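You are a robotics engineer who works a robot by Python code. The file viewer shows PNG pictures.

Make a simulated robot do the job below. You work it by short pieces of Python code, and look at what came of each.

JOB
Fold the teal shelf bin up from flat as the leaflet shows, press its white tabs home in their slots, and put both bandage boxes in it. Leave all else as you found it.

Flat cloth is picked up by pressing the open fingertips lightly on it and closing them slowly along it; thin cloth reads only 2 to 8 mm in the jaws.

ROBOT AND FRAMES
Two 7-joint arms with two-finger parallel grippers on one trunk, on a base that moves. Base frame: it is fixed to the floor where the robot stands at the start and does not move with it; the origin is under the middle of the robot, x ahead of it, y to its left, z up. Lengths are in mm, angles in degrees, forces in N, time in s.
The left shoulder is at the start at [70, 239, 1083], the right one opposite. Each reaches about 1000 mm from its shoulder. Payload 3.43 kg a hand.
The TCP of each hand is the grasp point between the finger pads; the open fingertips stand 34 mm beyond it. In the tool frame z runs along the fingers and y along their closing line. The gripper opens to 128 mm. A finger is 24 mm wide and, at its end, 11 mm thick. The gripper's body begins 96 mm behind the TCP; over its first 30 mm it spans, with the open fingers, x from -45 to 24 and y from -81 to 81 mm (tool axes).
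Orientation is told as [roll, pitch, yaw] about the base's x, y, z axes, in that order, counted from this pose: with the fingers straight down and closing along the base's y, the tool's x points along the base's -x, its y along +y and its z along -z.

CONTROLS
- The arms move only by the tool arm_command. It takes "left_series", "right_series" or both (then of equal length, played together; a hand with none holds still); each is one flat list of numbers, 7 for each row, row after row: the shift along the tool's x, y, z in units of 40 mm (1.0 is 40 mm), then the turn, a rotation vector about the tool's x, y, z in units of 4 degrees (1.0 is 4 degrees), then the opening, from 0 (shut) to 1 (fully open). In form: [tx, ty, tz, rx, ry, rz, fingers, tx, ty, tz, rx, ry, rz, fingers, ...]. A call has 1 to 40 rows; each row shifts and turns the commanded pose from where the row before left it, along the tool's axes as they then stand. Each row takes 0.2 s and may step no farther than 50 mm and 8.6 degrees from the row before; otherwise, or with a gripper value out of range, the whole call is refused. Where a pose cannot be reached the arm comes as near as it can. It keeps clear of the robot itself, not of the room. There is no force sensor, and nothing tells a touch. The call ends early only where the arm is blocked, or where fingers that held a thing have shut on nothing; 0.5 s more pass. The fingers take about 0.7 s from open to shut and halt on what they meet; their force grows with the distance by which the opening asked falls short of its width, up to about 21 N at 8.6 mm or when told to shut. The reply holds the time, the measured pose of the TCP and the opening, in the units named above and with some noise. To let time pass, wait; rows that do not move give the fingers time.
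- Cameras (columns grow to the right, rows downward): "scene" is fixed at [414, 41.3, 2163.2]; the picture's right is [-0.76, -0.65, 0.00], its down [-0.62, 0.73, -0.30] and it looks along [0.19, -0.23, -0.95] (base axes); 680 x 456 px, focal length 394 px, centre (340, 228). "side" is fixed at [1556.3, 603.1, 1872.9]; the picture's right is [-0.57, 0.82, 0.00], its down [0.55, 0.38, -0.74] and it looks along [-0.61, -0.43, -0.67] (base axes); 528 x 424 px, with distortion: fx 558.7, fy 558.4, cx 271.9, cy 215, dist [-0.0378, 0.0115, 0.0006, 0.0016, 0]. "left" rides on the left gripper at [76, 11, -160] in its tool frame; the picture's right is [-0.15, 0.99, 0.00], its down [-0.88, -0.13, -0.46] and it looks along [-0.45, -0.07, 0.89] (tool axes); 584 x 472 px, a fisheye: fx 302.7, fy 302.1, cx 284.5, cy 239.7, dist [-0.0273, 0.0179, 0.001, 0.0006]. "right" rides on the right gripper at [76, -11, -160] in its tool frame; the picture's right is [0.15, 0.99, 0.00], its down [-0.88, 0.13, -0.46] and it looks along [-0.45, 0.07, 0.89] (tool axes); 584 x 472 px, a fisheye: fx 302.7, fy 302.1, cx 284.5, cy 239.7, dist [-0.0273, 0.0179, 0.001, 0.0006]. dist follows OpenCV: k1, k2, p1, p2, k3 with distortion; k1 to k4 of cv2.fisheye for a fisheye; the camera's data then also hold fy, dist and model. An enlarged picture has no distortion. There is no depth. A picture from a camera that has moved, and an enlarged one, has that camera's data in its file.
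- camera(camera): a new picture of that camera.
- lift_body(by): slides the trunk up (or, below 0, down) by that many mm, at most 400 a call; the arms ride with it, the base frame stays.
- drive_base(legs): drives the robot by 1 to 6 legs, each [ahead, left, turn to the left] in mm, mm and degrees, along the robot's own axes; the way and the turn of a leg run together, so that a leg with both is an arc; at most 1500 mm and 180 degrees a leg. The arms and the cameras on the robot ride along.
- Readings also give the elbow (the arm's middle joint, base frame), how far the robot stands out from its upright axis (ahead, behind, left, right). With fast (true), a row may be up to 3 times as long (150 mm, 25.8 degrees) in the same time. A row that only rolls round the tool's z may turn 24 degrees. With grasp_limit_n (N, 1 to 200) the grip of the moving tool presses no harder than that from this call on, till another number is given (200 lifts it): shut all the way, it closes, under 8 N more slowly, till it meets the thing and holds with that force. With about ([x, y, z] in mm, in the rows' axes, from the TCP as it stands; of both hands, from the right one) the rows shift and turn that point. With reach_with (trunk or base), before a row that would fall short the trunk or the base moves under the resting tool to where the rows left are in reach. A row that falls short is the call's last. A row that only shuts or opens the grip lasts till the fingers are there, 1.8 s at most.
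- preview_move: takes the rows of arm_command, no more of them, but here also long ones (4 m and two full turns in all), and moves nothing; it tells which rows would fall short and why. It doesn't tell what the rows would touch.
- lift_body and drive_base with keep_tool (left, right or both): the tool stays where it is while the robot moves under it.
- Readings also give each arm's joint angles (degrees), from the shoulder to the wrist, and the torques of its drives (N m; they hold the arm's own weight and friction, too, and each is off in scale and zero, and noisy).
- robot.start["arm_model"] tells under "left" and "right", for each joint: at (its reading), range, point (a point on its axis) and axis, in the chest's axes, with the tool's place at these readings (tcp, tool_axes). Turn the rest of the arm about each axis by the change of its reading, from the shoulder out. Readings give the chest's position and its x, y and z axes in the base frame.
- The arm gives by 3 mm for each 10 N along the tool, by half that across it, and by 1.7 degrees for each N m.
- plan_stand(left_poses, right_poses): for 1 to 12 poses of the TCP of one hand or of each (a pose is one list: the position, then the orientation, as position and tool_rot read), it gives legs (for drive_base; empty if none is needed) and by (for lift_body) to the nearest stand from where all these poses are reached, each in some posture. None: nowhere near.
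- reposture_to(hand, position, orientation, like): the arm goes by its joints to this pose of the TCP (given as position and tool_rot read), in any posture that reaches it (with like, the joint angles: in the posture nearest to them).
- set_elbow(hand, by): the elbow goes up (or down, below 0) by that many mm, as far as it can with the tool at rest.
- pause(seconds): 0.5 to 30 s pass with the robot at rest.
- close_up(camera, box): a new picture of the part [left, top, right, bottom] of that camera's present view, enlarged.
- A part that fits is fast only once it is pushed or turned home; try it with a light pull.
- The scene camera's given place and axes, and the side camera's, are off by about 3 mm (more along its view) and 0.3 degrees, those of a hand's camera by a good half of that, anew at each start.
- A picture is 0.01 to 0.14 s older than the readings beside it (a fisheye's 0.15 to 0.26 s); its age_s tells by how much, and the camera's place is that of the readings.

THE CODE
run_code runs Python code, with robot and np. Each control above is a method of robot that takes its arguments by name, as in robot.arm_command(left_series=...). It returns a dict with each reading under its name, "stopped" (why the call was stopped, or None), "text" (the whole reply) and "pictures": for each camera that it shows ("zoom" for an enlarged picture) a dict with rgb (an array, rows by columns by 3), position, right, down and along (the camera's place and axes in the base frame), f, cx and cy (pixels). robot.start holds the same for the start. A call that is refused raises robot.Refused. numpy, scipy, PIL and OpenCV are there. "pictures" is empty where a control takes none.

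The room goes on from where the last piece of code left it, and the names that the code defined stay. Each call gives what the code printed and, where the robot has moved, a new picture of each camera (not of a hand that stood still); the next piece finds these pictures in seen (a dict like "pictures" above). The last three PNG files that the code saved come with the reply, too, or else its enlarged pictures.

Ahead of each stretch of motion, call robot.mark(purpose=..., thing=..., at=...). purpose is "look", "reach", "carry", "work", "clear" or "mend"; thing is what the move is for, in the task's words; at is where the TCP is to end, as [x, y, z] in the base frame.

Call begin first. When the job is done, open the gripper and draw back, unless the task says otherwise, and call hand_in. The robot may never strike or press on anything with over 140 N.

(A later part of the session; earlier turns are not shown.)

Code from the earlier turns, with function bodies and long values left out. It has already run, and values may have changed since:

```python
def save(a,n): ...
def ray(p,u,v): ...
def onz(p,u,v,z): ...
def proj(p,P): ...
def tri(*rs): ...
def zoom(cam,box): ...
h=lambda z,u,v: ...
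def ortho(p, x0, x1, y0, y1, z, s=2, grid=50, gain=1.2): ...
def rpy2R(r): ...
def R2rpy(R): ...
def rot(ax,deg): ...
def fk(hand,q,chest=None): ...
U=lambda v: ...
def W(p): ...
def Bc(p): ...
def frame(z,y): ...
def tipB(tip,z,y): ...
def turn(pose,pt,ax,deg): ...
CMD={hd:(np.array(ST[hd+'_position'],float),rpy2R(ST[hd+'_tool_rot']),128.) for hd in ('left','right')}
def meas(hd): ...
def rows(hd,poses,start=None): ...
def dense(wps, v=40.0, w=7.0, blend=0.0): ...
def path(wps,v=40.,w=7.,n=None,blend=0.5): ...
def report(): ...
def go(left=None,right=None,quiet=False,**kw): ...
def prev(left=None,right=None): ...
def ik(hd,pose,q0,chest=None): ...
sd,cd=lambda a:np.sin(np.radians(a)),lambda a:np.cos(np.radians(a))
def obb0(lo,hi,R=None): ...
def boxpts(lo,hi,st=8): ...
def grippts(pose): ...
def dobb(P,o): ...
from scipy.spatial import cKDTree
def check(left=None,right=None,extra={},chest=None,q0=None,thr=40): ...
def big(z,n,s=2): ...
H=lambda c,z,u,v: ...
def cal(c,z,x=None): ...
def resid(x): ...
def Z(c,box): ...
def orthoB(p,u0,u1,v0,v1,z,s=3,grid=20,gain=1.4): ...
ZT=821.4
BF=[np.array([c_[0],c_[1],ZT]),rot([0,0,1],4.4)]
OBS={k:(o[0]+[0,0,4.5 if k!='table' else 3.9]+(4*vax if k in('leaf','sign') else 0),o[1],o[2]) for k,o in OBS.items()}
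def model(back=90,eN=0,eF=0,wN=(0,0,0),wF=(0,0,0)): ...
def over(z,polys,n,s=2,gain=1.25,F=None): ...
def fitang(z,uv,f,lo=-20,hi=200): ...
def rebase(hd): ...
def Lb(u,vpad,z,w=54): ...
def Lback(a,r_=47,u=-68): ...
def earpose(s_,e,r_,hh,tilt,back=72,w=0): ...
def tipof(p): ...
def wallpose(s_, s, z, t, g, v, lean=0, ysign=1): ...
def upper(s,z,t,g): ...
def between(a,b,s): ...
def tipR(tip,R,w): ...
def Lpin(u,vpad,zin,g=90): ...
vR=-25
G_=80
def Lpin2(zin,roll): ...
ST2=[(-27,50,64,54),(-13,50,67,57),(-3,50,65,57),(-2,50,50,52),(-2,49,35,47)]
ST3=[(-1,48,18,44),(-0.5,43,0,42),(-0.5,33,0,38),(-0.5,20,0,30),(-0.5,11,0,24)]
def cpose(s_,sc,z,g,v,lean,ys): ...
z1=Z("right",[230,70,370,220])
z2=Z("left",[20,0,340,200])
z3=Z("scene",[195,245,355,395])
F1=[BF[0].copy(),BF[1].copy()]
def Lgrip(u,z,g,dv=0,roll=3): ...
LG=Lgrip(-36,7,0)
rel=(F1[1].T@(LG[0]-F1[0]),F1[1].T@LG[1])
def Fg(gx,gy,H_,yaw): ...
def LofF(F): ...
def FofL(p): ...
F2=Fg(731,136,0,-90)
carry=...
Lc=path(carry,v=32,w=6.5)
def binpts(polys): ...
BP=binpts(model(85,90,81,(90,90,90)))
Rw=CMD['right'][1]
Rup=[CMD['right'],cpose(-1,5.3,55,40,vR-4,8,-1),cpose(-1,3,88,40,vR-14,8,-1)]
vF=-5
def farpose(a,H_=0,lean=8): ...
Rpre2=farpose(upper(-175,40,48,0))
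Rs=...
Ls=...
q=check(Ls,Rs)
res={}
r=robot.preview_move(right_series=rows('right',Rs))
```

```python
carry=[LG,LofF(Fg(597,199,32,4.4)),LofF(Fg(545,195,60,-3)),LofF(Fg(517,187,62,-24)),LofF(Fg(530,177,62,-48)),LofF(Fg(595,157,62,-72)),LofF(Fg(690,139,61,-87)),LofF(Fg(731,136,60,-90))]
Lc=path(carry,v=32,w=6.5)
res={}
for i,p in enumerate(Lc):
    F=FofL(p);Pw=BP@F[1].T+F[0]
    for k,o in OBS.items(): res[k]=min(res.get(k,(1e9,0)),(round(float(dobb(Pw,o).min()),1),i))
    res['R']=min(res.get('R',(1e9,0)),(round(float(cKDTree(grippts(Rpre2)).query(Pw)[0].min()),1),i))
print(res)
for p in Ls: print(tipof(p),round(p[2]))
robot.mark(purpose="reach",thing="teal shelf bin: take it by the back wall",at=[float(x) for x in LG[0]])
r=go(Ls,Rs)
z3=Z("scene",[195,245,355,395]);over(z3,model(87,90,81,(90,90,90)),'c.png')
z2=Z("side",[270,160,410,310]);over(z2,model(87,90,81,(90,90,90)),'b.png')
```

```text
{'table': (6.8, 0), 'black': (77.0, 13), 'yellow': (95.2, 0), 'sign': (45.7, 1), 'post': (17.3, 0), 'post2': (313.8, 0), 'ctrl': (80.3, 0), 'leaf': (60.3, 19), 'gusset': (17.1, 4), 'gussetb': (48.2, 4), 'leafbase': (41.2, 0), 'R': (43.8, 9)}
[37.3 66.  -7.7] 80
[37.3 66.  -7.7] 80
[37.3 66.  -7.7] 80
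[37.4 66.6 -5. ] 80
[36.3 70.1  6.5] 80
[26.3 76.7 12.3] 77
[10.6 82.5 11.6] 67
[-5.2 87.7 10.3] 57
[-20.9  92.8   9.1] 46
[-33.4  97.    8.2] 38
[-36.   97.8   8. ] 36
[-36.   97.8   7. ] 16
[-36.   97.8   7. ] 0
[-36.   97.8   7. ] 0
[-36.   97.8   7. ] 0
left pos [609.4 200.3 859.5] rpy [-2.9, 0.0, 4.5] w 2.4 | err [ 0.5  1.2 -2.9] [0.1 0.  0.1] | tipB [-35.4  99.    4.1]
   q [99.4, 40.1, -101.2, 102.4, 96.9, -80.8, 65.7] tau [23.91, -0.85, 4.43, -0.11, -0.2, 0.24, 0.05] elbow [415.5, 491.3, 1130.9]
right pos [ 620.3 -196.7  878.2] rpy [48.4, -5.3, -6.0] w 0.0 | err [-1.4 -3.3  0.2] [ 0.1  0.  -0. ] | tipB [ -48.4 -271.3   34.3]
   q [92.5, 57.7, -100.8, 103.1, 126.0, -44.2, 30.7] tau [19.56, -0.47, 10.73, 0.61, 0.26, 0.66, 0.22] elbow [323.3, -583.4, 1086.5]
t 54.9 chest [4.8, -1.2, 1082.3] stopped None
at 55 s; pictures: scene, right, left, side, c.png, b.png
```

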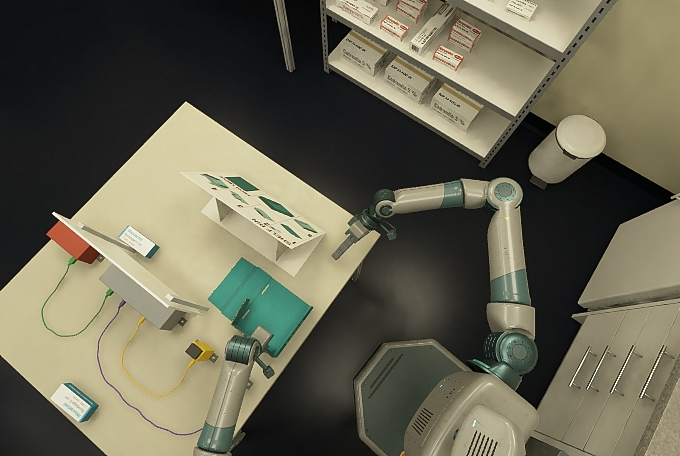

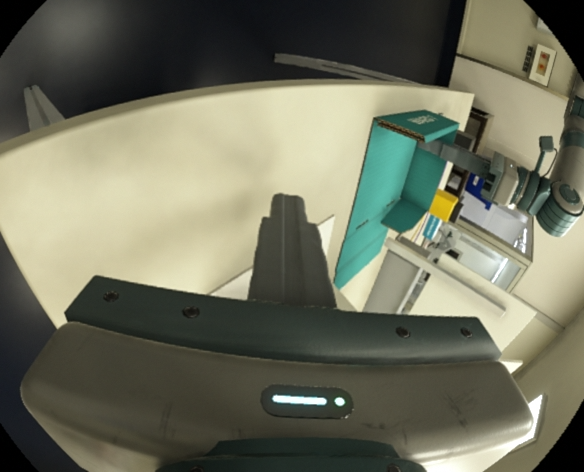

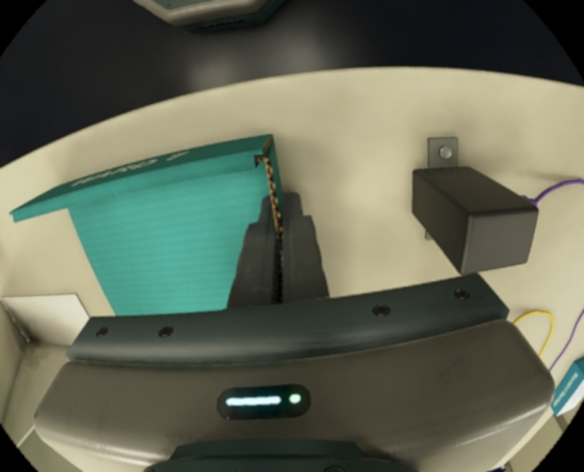

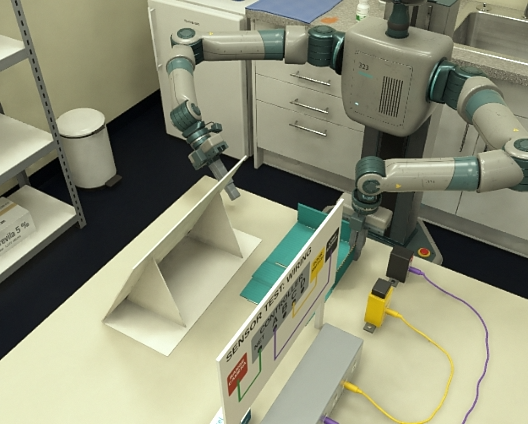

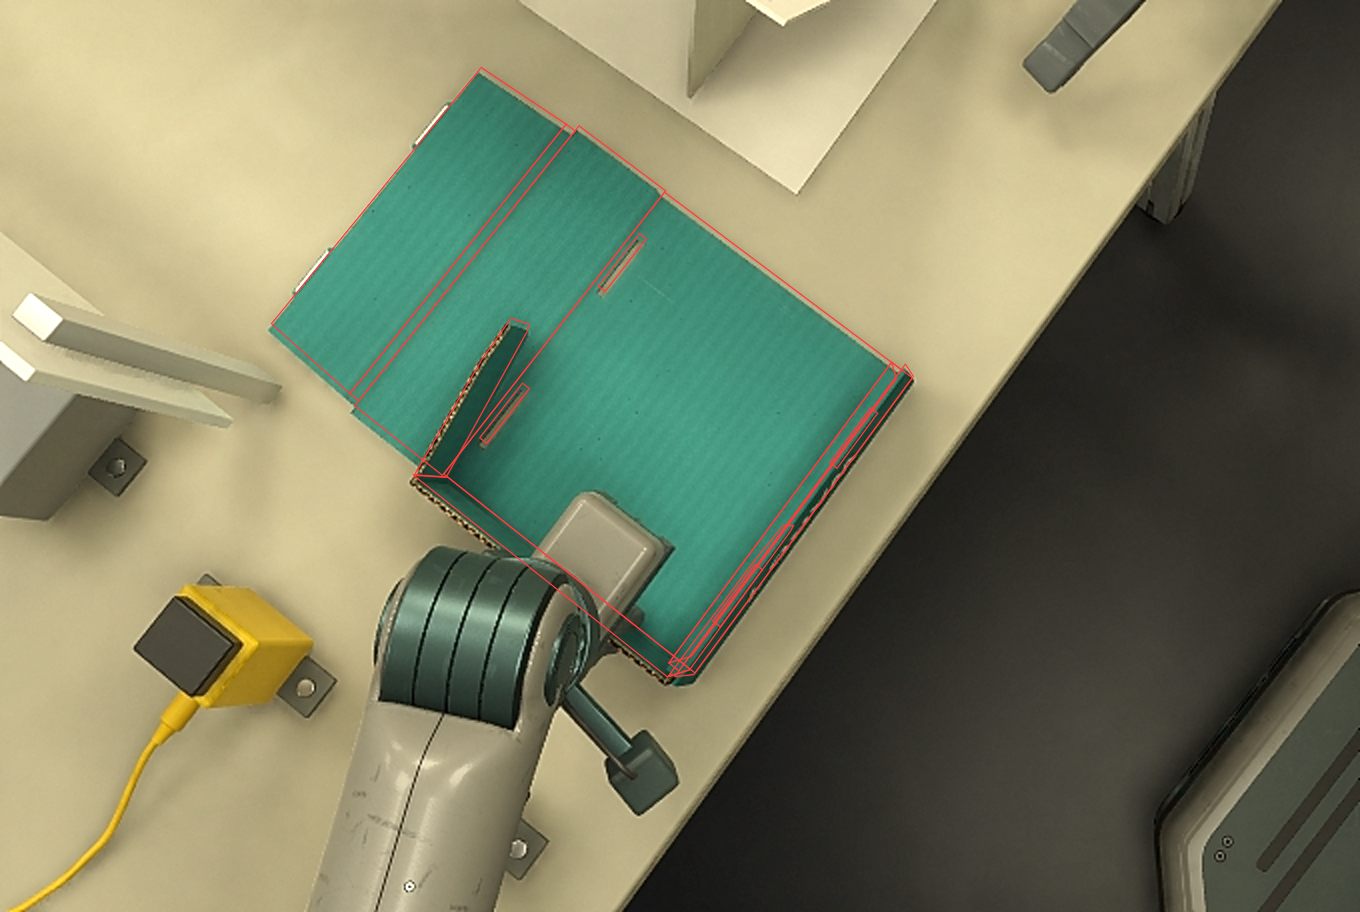

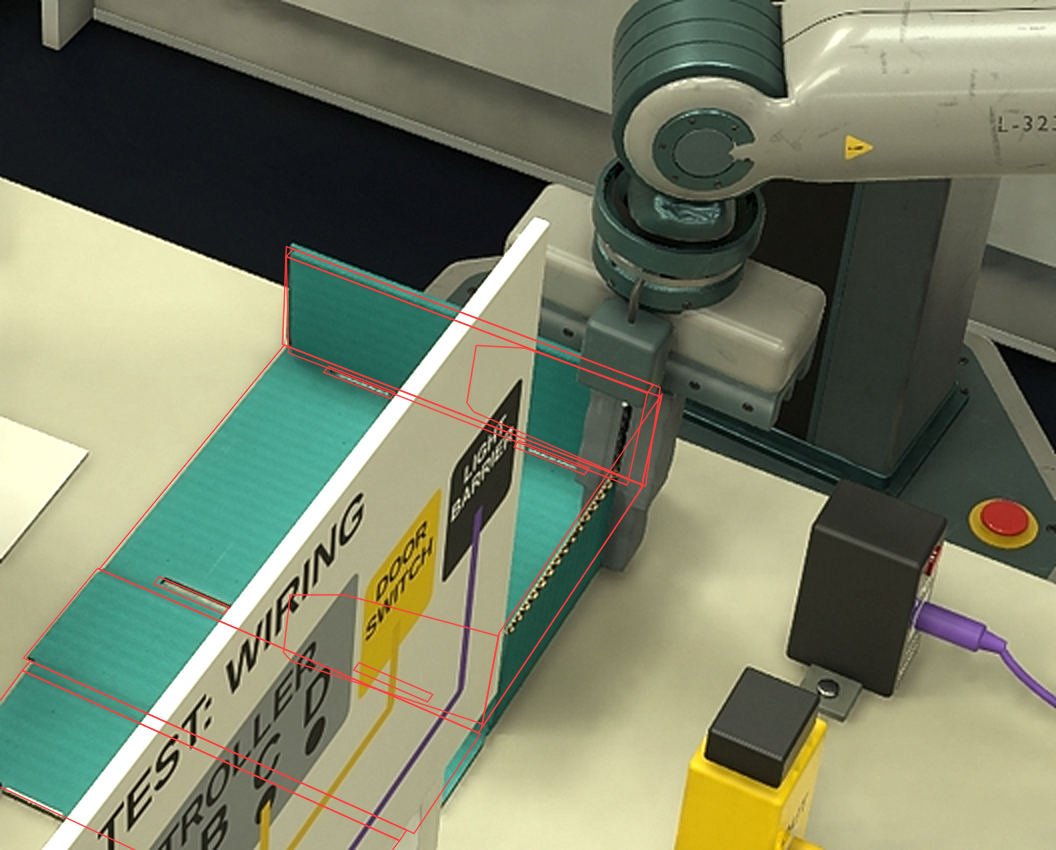

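```python
robot.mark(purpose="carry",thing="teal shelf bin: turn its flat side wall to the right hand",at=[float(x) for x in Lc[-1][0]])
r=go(Lc)
F=FofL(meas('left'))
z3=Z("scene",[215,235,375,385]);over(z3,model(87,90,81,(90,90,90)),'a.png',F=F)
z2=Z("side",[220,150,400,310]);over(z2,model(87,90,81,(90,90,90)),'b.png',F=F)
z1=Z("right",[270,60,520,310]);over(z1,model(87,90,81,(90,90,90)),'c.png',F=F)
```

```text
left pos [731.4 138.9 922.5] rpy [-3.1, 0.4, -89.8] w 2.4 | err [0.4 2.9 0.1] [0.4 0.1 0.2] | tipB [79.7 30.5 67.2]
   q [98.0, 20.1, -92.8, 65.6, 98.7, -95.2, -44.0] tau [32.09, -0.04, 4.39, -0.65, -0.07, 0.09, -0.06] elbow [479.8, 356.2, 1137.6]
right pos [ 620.5 -196.8  878.5] rpy [48.3, -5.5, -6.0] w 0.0 | err [-1.2 -3.4  0.5] [ 0.  -0.2 -0. ] | tipB [ -48.1 -271.5   34.6]
   q [92.7, 57.7, -100.8, 103.3, 125.9, -44.1, 30.8] tau [18.98, -0.97, 10.5, -0.06, 0.27, 0.64, 0.11] elbow [324.6, -583.2, 1086.0]
t 60.4 chest [5.5, -0.9, 1082.9] stopped None
at 60 s; pictures: scene, left, side, a.png, b.png, c.png
```

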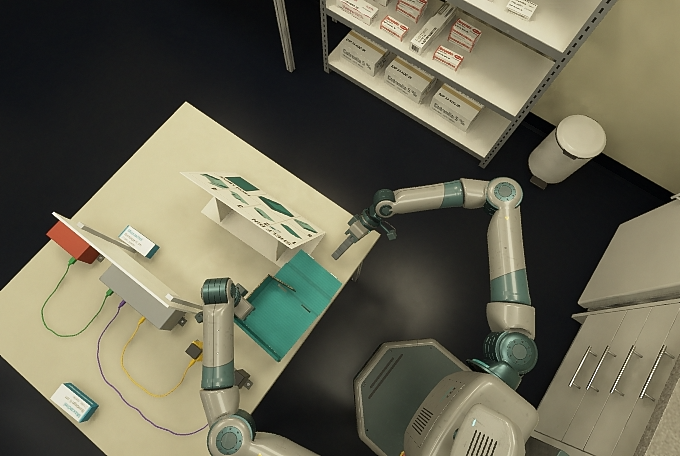

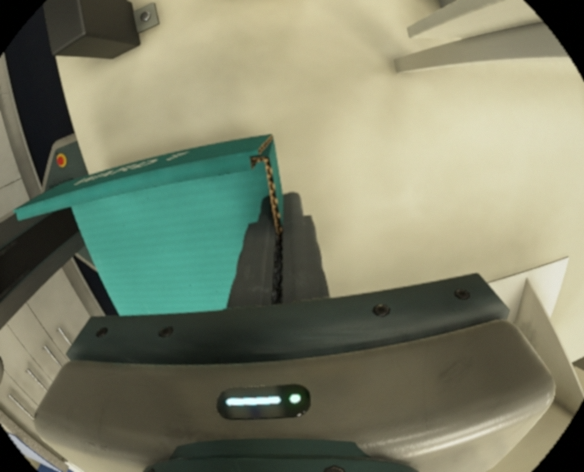

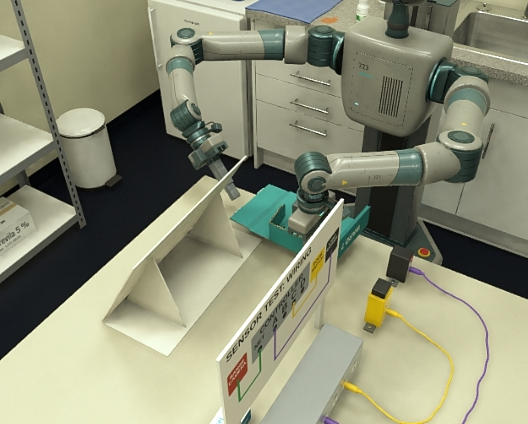

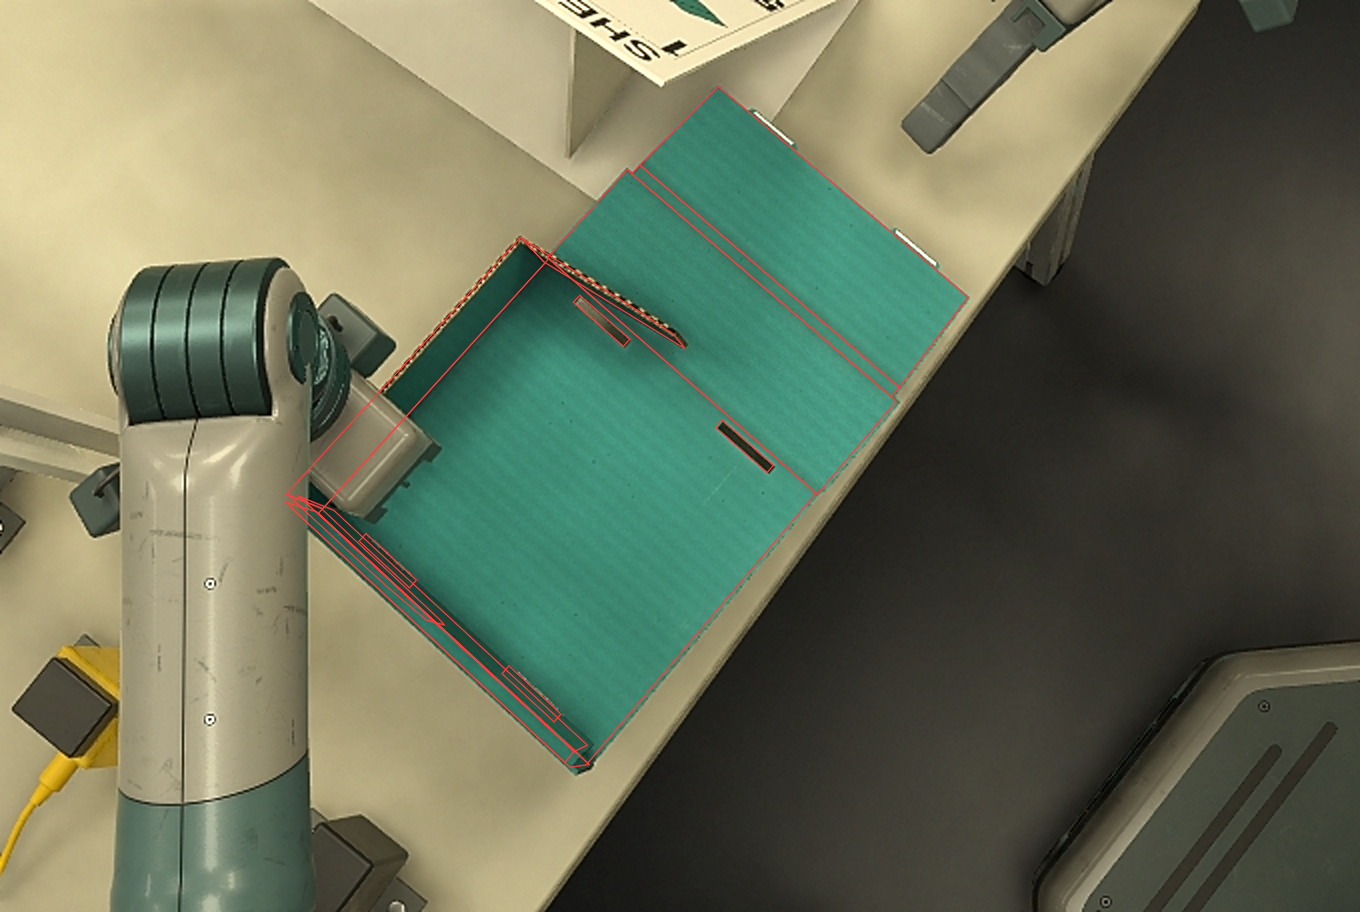

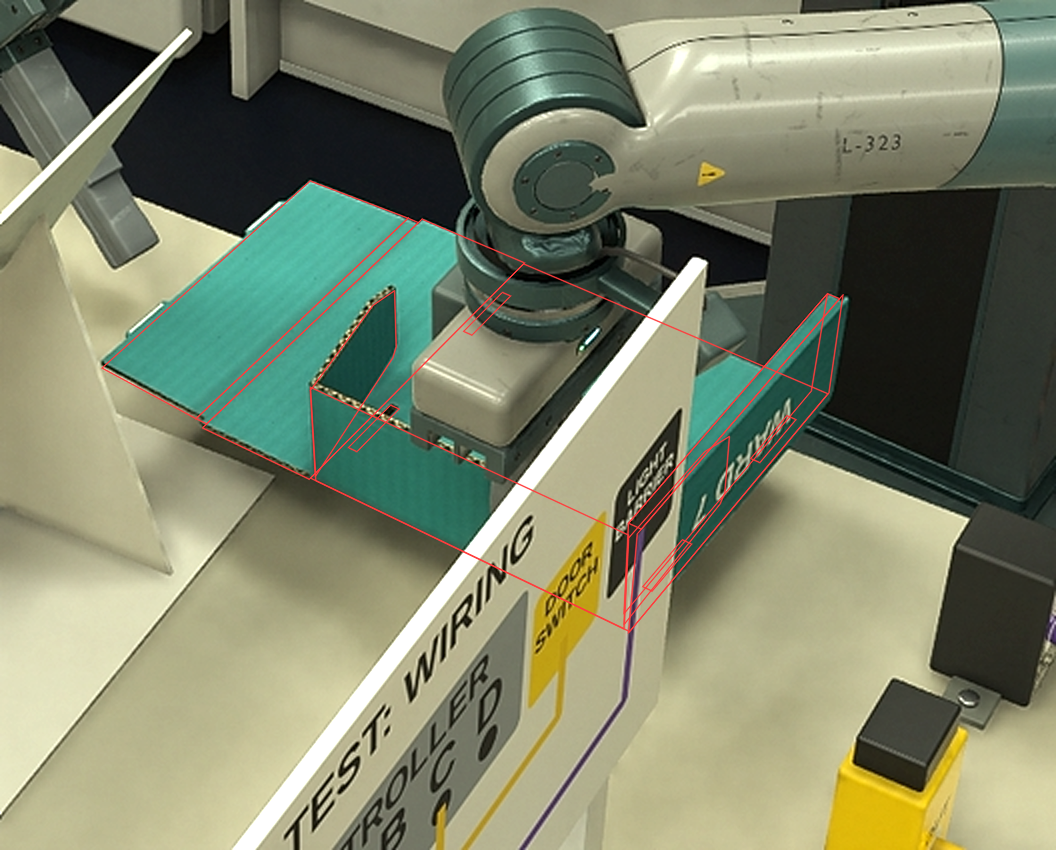

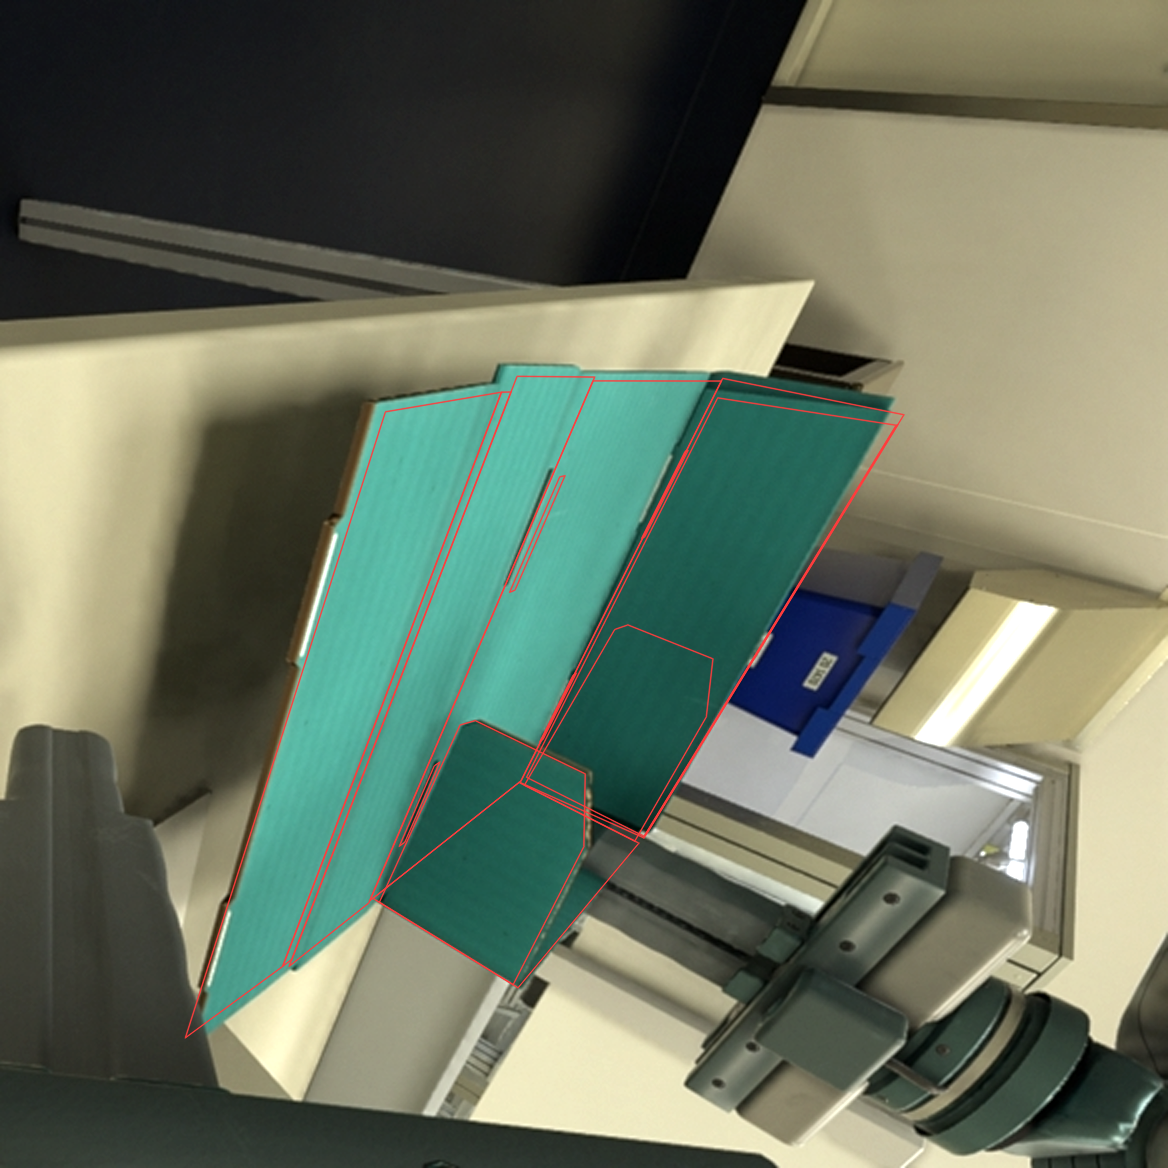

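```python
BF[:]=[F2[0]+[0.3,2.5,0],F2[1].copy()];uax=BF[1][:,0];vax=BF[1][:,1]
CMD['right']=(CMD['right'][0]+[-0.6,-2,0],CMD['right'][1],0)
LH=lambda H_:LofF(Fg(731,136,H_,-90))
Rs=path([CMD['right'],farpose(upper(-135,28,48,0)),farpose(upper(-110,27,48,0))],v=26,blend=0.35)
Ls=[LH(60)]*len(Rs)
for H_,a in ((52,(-108,27,48,0)),(38,(-105,29,48,3)),(23,(-101,33,48,9)),(10,(-93,39,48,18)),(2,(-80,49,48,28)),(-4,(-64,64,50,35)),(-8,(-45,76,52,36)),(-10,(-26,83,54,36)),(-10,(-13,85,55,36)),(-10,(-9,85,55,36))):
    Ls.append(LH(H_));Rs.append(farpose(upper(*a)))
nxt=path([Rs[-1]]+[farpose(a) for a in ST2+ST3],v=12,w=5.5)
check(Ls,Rs+nxt);r=robot.preview_move(right_series=rows('right',Rs+nxt));print(r['text'])
if 'every row' in r['text']:
    robot.mark(purpose="work",thing="teal shelf bin: fold the second side wall up",at=[float(x) for x in Rs[-1][0]])
    r=go(Ls,Rs)
    M=model(87,90,88,(90,90,90),(83,4,4))
    z3=Z("scene",[215,245,355,385]);over(z3,M,'a.png')
    z2=Z("side",[230,160,400,310]);over(z2,M,'b.png')
    z1=Z("right",[150,70,450,320]);over(z1,M,'c.png')
```

```text
{('left', 'grip', 'table'): (-3.6, 12), ('right', 'grip', 'table'): (9.3, 35), 'gg': (34.7, 32)}
left n 15 q min [ 92.6  19.6 -94.4  64.4  95.9 -95.  -45. ] max [ 97.7  20.  -92.7  65.7  98.7 -89.8 -44.5]
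right n 36 q min [  83.9    3.  -127.6   90.8  112.8  -57.4   31.3] max [119.5  56.5 -93.3 105.6 127.9 -24.7  74.6]
every row is in reach
left pos [731.3 140.4 860.6] rpy [-3.1, 0.2, -90.1] w 2.5 | err [0.3 4.4 8.2] [ 0.2  0.1 -0.1] | tipB [-38.   97.7   5.2]
   q [92.8, 20.4, -94.0, 66.2, 95.6, -90.3, -44.5] tau [17.84, -2.15, 0.5, 0.22, 0.14, 0.8, 0.1] elbow [480.7, 355.8, 1106.2]
right pos [620.2 -38.  905.1] rpy [55.5, -4.7, -6.7] w 35.0 | err [-1.8 -1.   0.7] [ 0.2 -0.1 -0.1] | tipB [112.9  -6.7  64.5]
   q [93.8, 43.0, -103.2, 106.1, 120.7, -28.2, 46.4] tau [21.39, -1.94, 10.47, 1.28, 0.17, 0.66, 0.06] elbow [403.7, -507.2, 1102.7]
t 63.8 chest [2.0, -0.4, 1087.2] stopped None
at 64 s; pictures: scene, right, left, side, a.png, b.png, c.png
```

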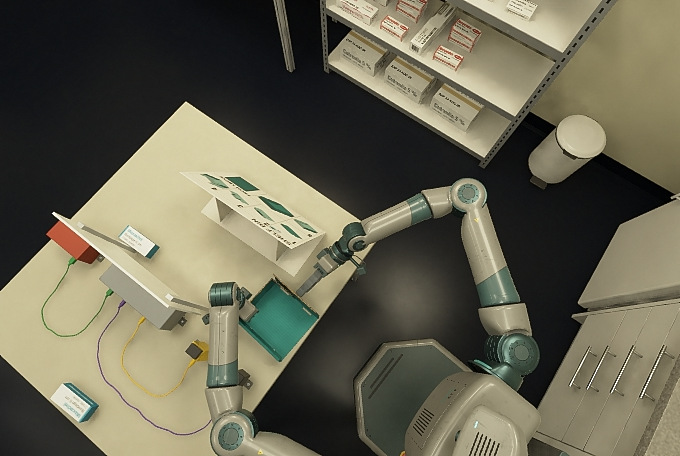

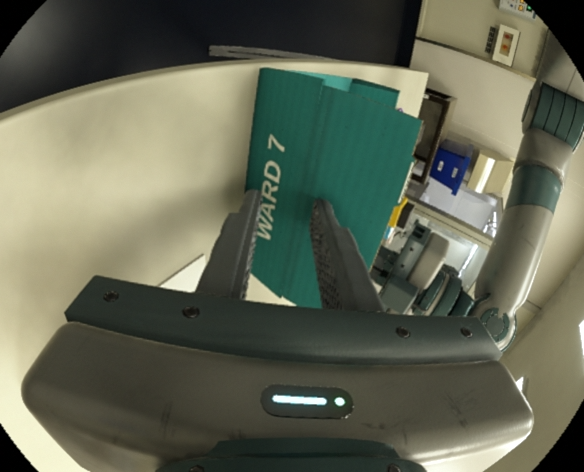

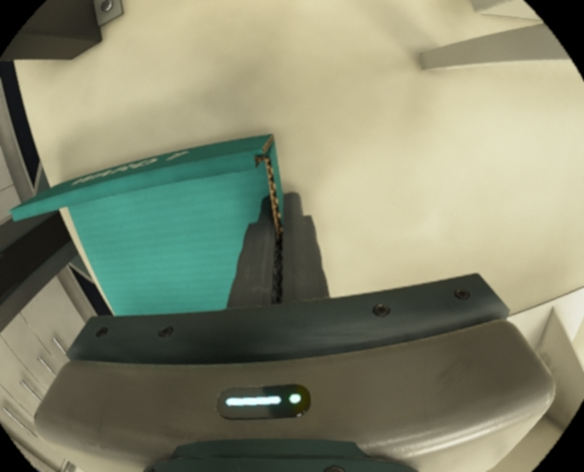

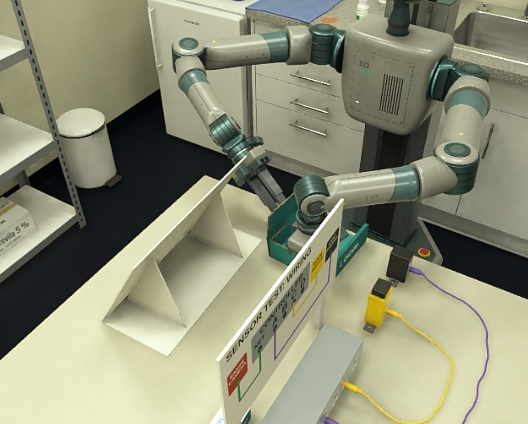

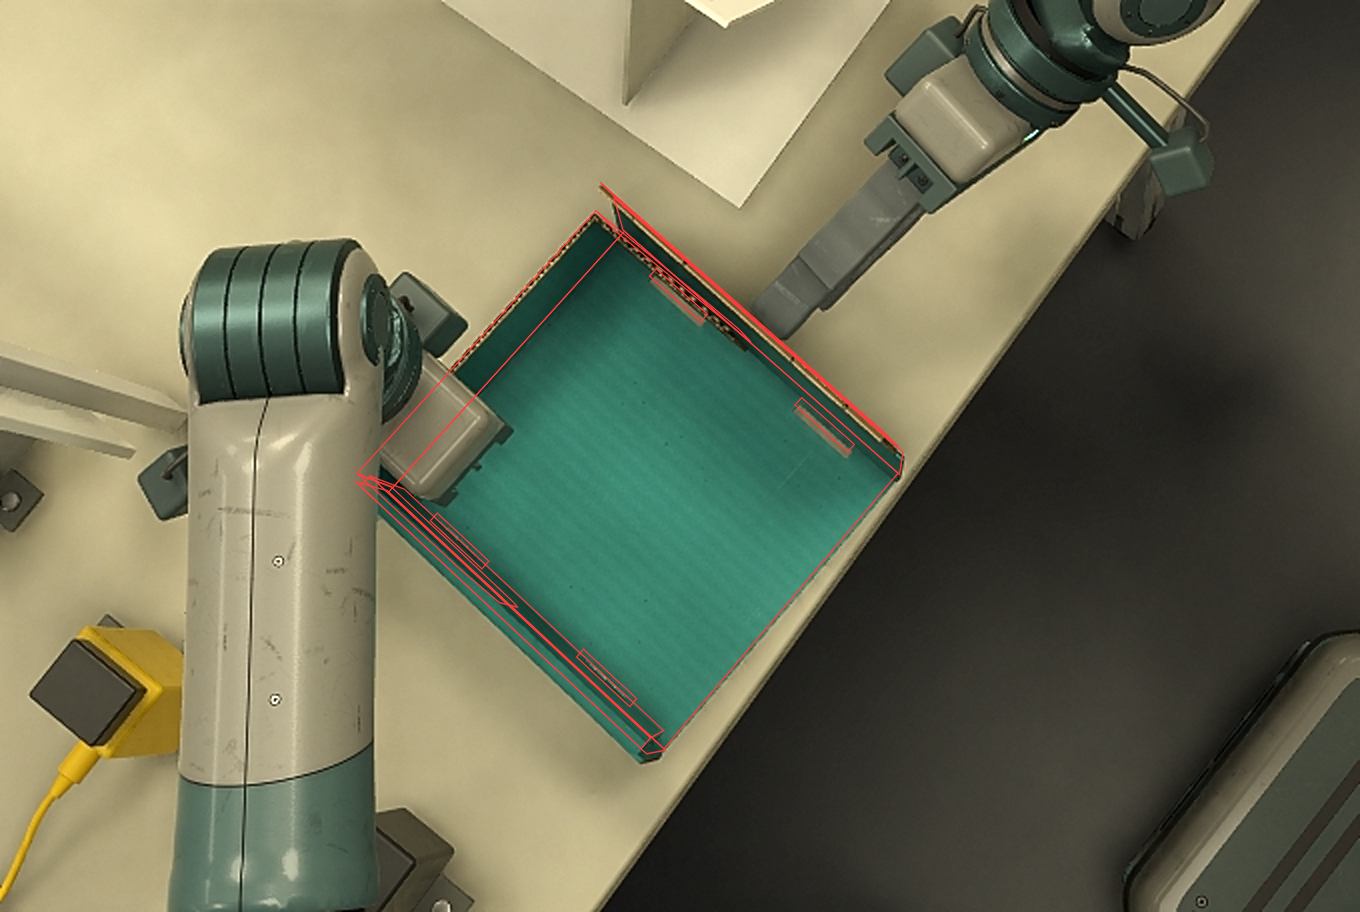

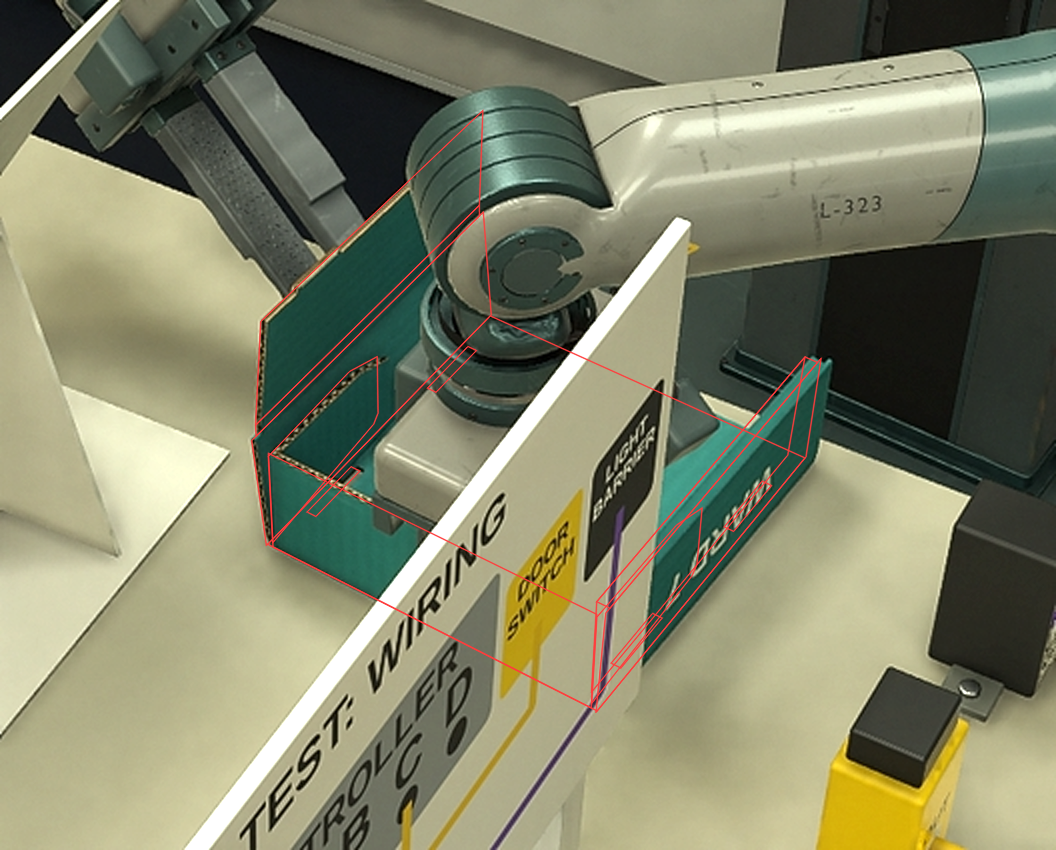

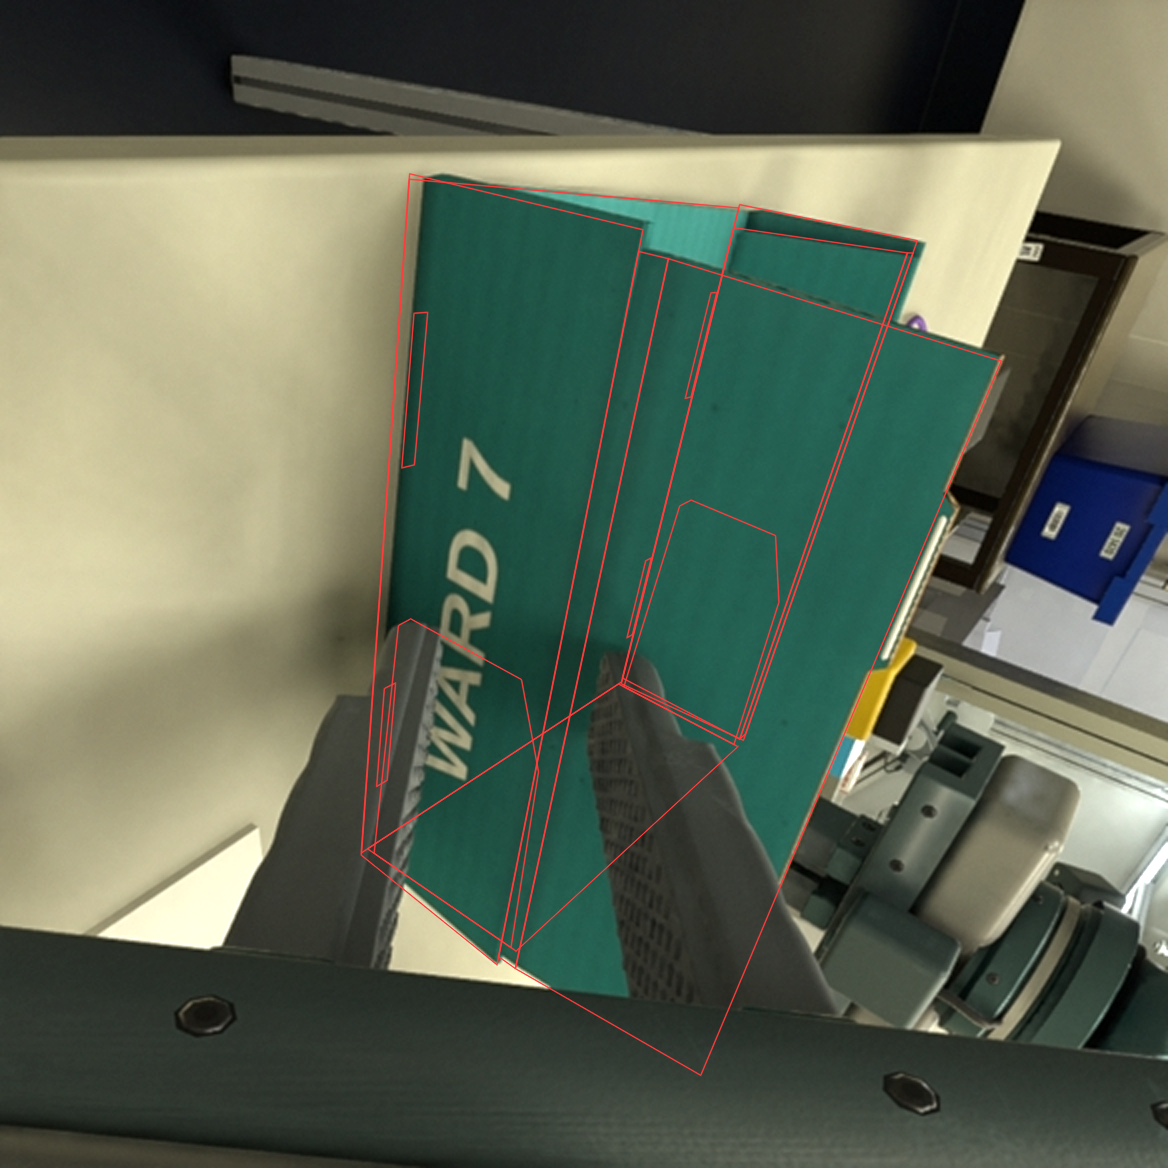

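```python
BF[0]=BF[0]+[0,2,0]
Rs=path([CMD['right']]+[farpose(a) for a in ST2],v=12,w=5.5,blend=0.35)
robot.mark(purpose="work",thing="teal shelf bin: roll the second flap in over the ear",at=[float(x) for x in farpose(ST3[-1])[0]])
r=go([LH(-12)],Rs)
M=model(87,90,90,(90,90,90),(90,38,36))
z3=Z("scene",[215,245,355,385]);over(z3,M,'a.png')
z2=Z("side",[230,160,400,310]);over(z2,M,'b.png')
z1=Z("right",[150,70,450,320]);over(z1,M,'c.png')
```

```text
left pos [732.  139.4 856.4] rpy [-3.1, 0.2, -90.1] w 2.5 | err [1.  3.4 6. ] [ 0.2  0.1 -0.1] | tipB [-35.   98.4   1. ]
   q [92.7, 20.3, -94.0, 66.1, 95.5, -90.3, -44.5] tau [17.44, -0.88, 0.51, 0.39, -0.13, 0.73, 0.18] elbow [484.3, 361.0, 1104.2]
right pos [620.5  15.  914. ] rpy [35.6, -6.5, -4.7] w 48.7 | err [-1.5  0.6  2.5] [ 0.3  0.  -0.1] | tipB [70.  -6.5 65.1]
   q [111.8, 26.6, -118.0, 103.7, 113.2, -33.1, 67.0] tau [22.33, -1.9, 8.79, -2.07, -0.27, 0.66, 0.13] elbow [443.1, -405.9, 1217.6]
t 66.4 chest [1.6, -1.0, 1086.6] stopped None
at 66 s; pictures: scene, right, side, a.png, b.png, c.png
```

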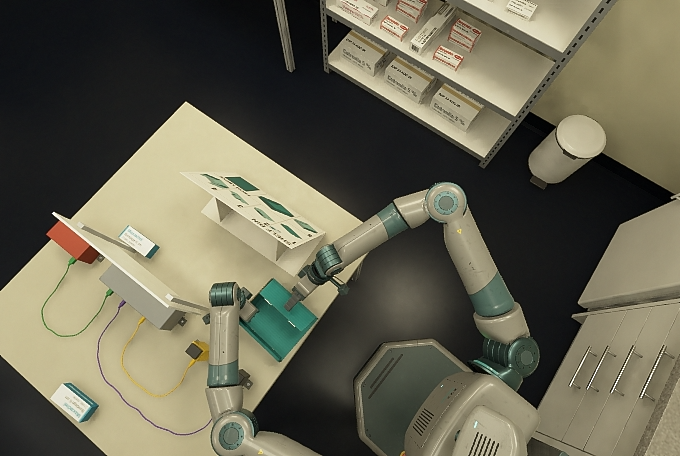

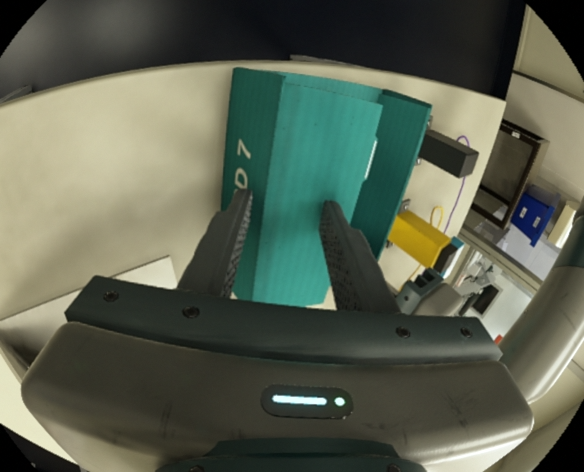

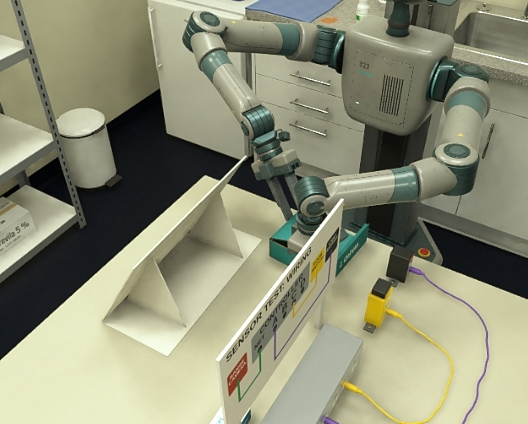

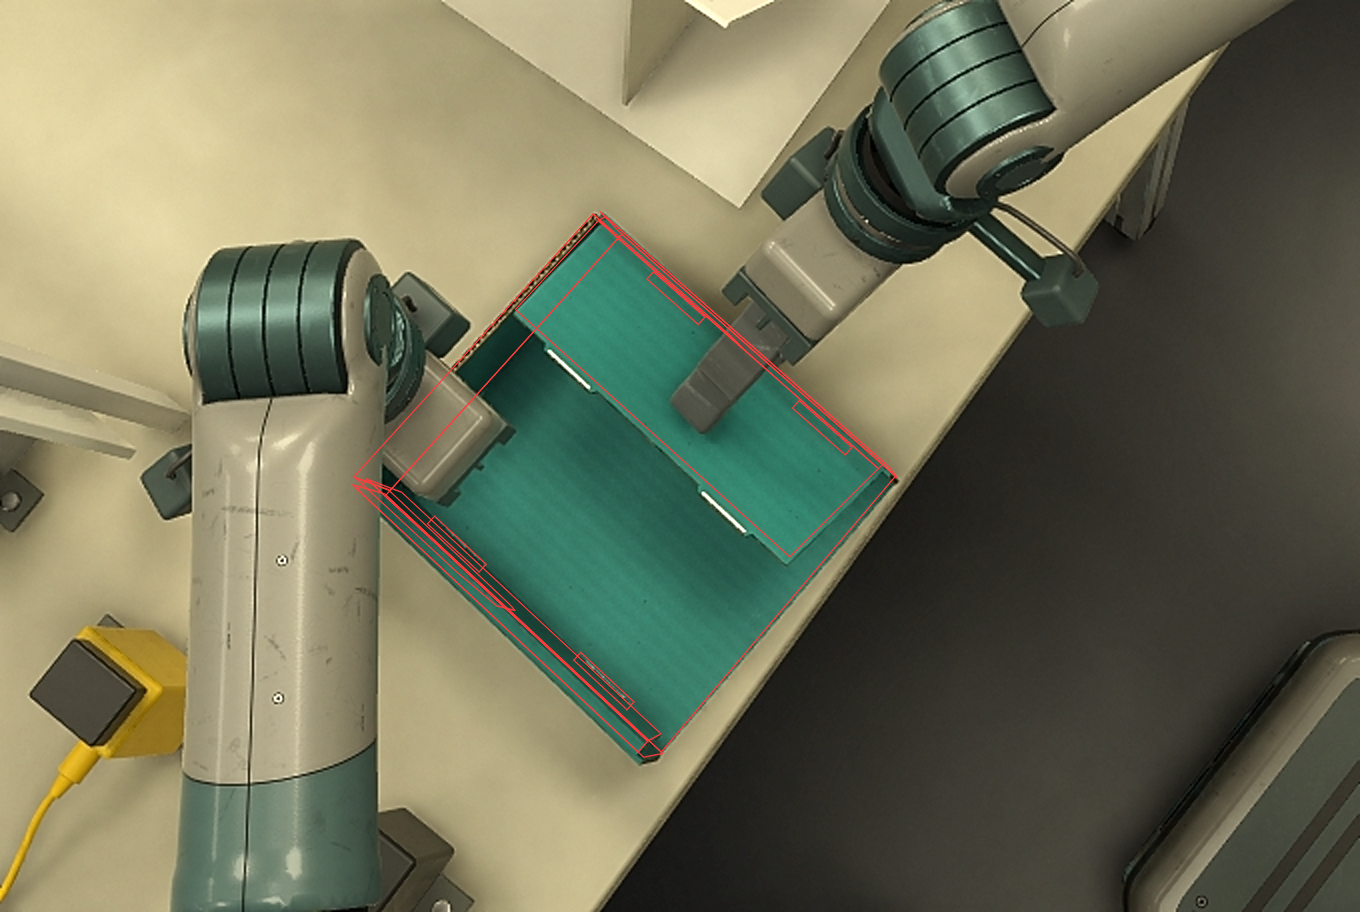

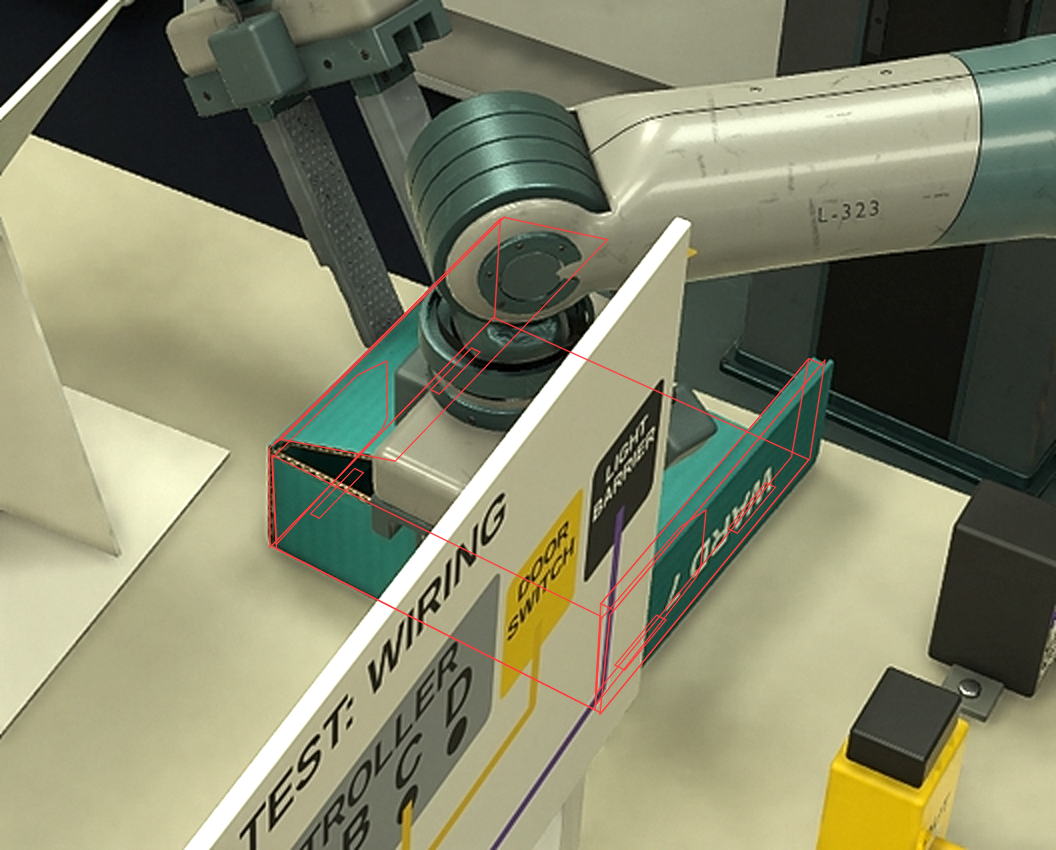

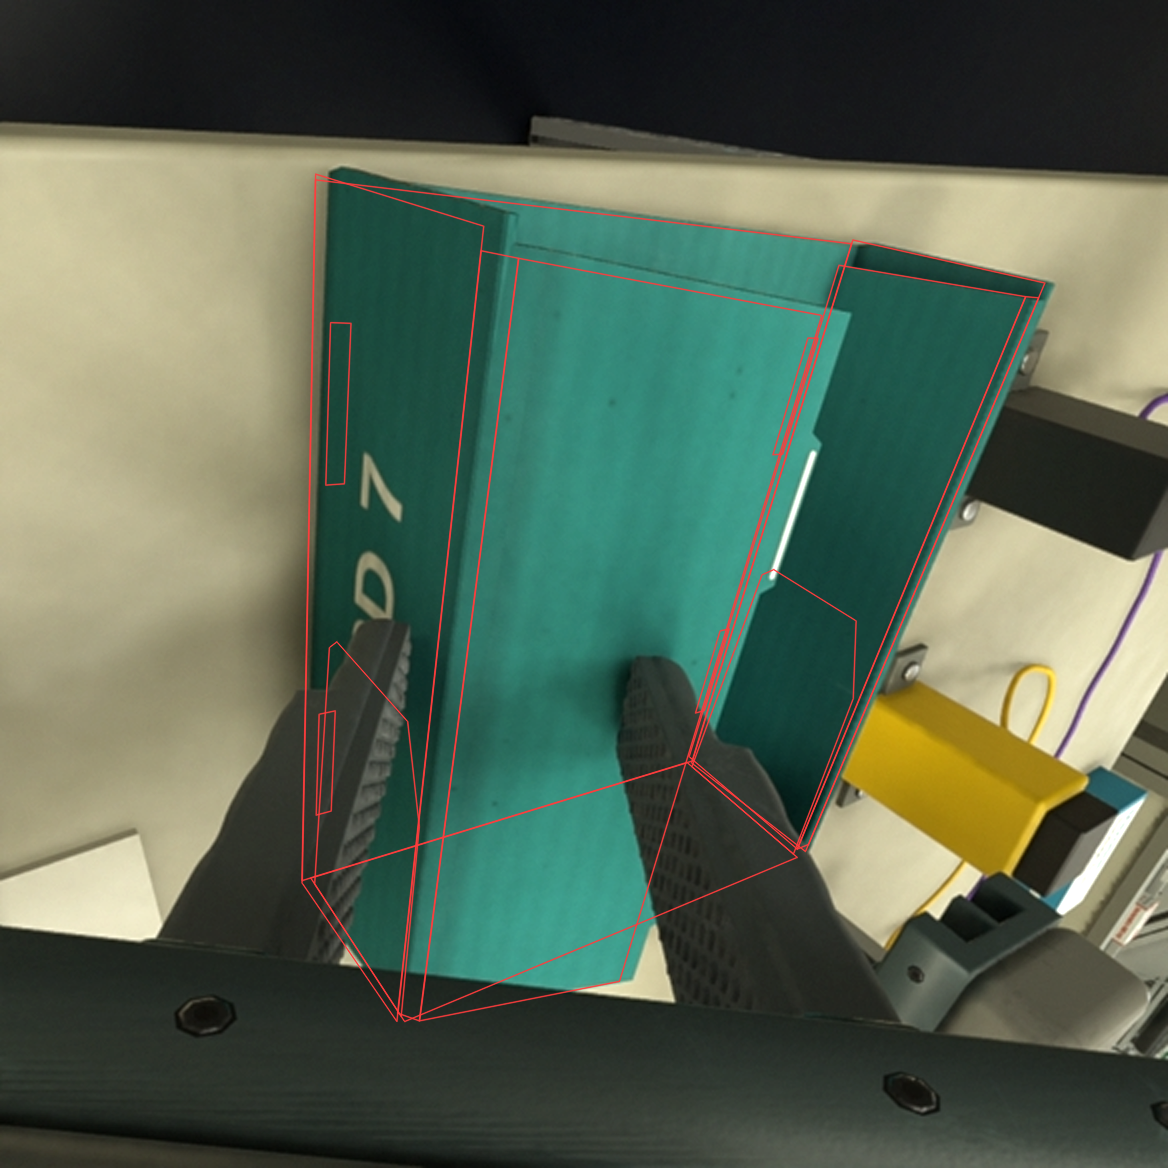

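```python
Rs=path([CMD['right']]+[farpose(a) for a in ST3+[(-1,5,0,20),(-1,2.5,0,19)]],v=10,w=5.5,blend=0.35)
check(None,Rs)
r=go(None,Rs,quiet=True)
if not r['stopped']:
    Rs=[cpose(1,*a,vF,8,1) for a in ((7,3.5,14),(5,4.5,6),(3.5,5,0),(3,5,0),(3,5,0))]
    robot.mark(purpose="work",thing="white tabs of the second flap: press home in their slots",at=[float(x) for x in Rs[-1][0]])
    r=go(None,Rs)
z1=Z("right",[210,40,370,220]);big(z1,'a.png')
z3=Z("scene",[225,255,345,375]);big(z3,'b.png')
z2=Z("side",[250,190,340,280]);big(z2,'c.png')
```

```text
{('right', 'grip', 'table'): (0.8, 11), 'gg': (34.0, 8)}
right n 12 q min [ 111.7    2.6 -128.4   89.8  112.2  -57.4   66.7] max [ 119.    24.9 -118.4  101.8  115.3  -34.9   74.5]
left pos [732.  139.7 856.1] rpy [-2.9, 0.1, -90.2] w 2.5 | err [1.  3.7 5.7] [ 0.1 -0.1 -0.2] | tipB [-35.3  98.5   0.7]
   q [92.6, 20.1, -94.1, 66.0, 95.4, -90.1, -44.5] tau [19.04, 1.98, -0.15, -0.11, -0.26, 0.11, 0.21] elbow [484.4, 357.2, 1103.6]
right pos [621.3  27.6 870.6] rpy [1.6, -8.4, -0.5] w 25.0 | err [-0.7  8.1 10.5] [ 1.6 -0.4 -0.3] | tipB [76.  -5.5 15.6]
   q [117.3, 4.8, -126.7, 93.1, 111.1, -54.4, 76.0] tau [14.47, 4.38, -2.68, 0.45, -0.35, -2.99, -0.26] elbow [461.8, -250.4, 1267.7]
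t 70.3 chest [2.2, 1.6, 1086.9] stopped None
at 70 s; pictures: scene, right, side, a.png, b.png, c.png
```

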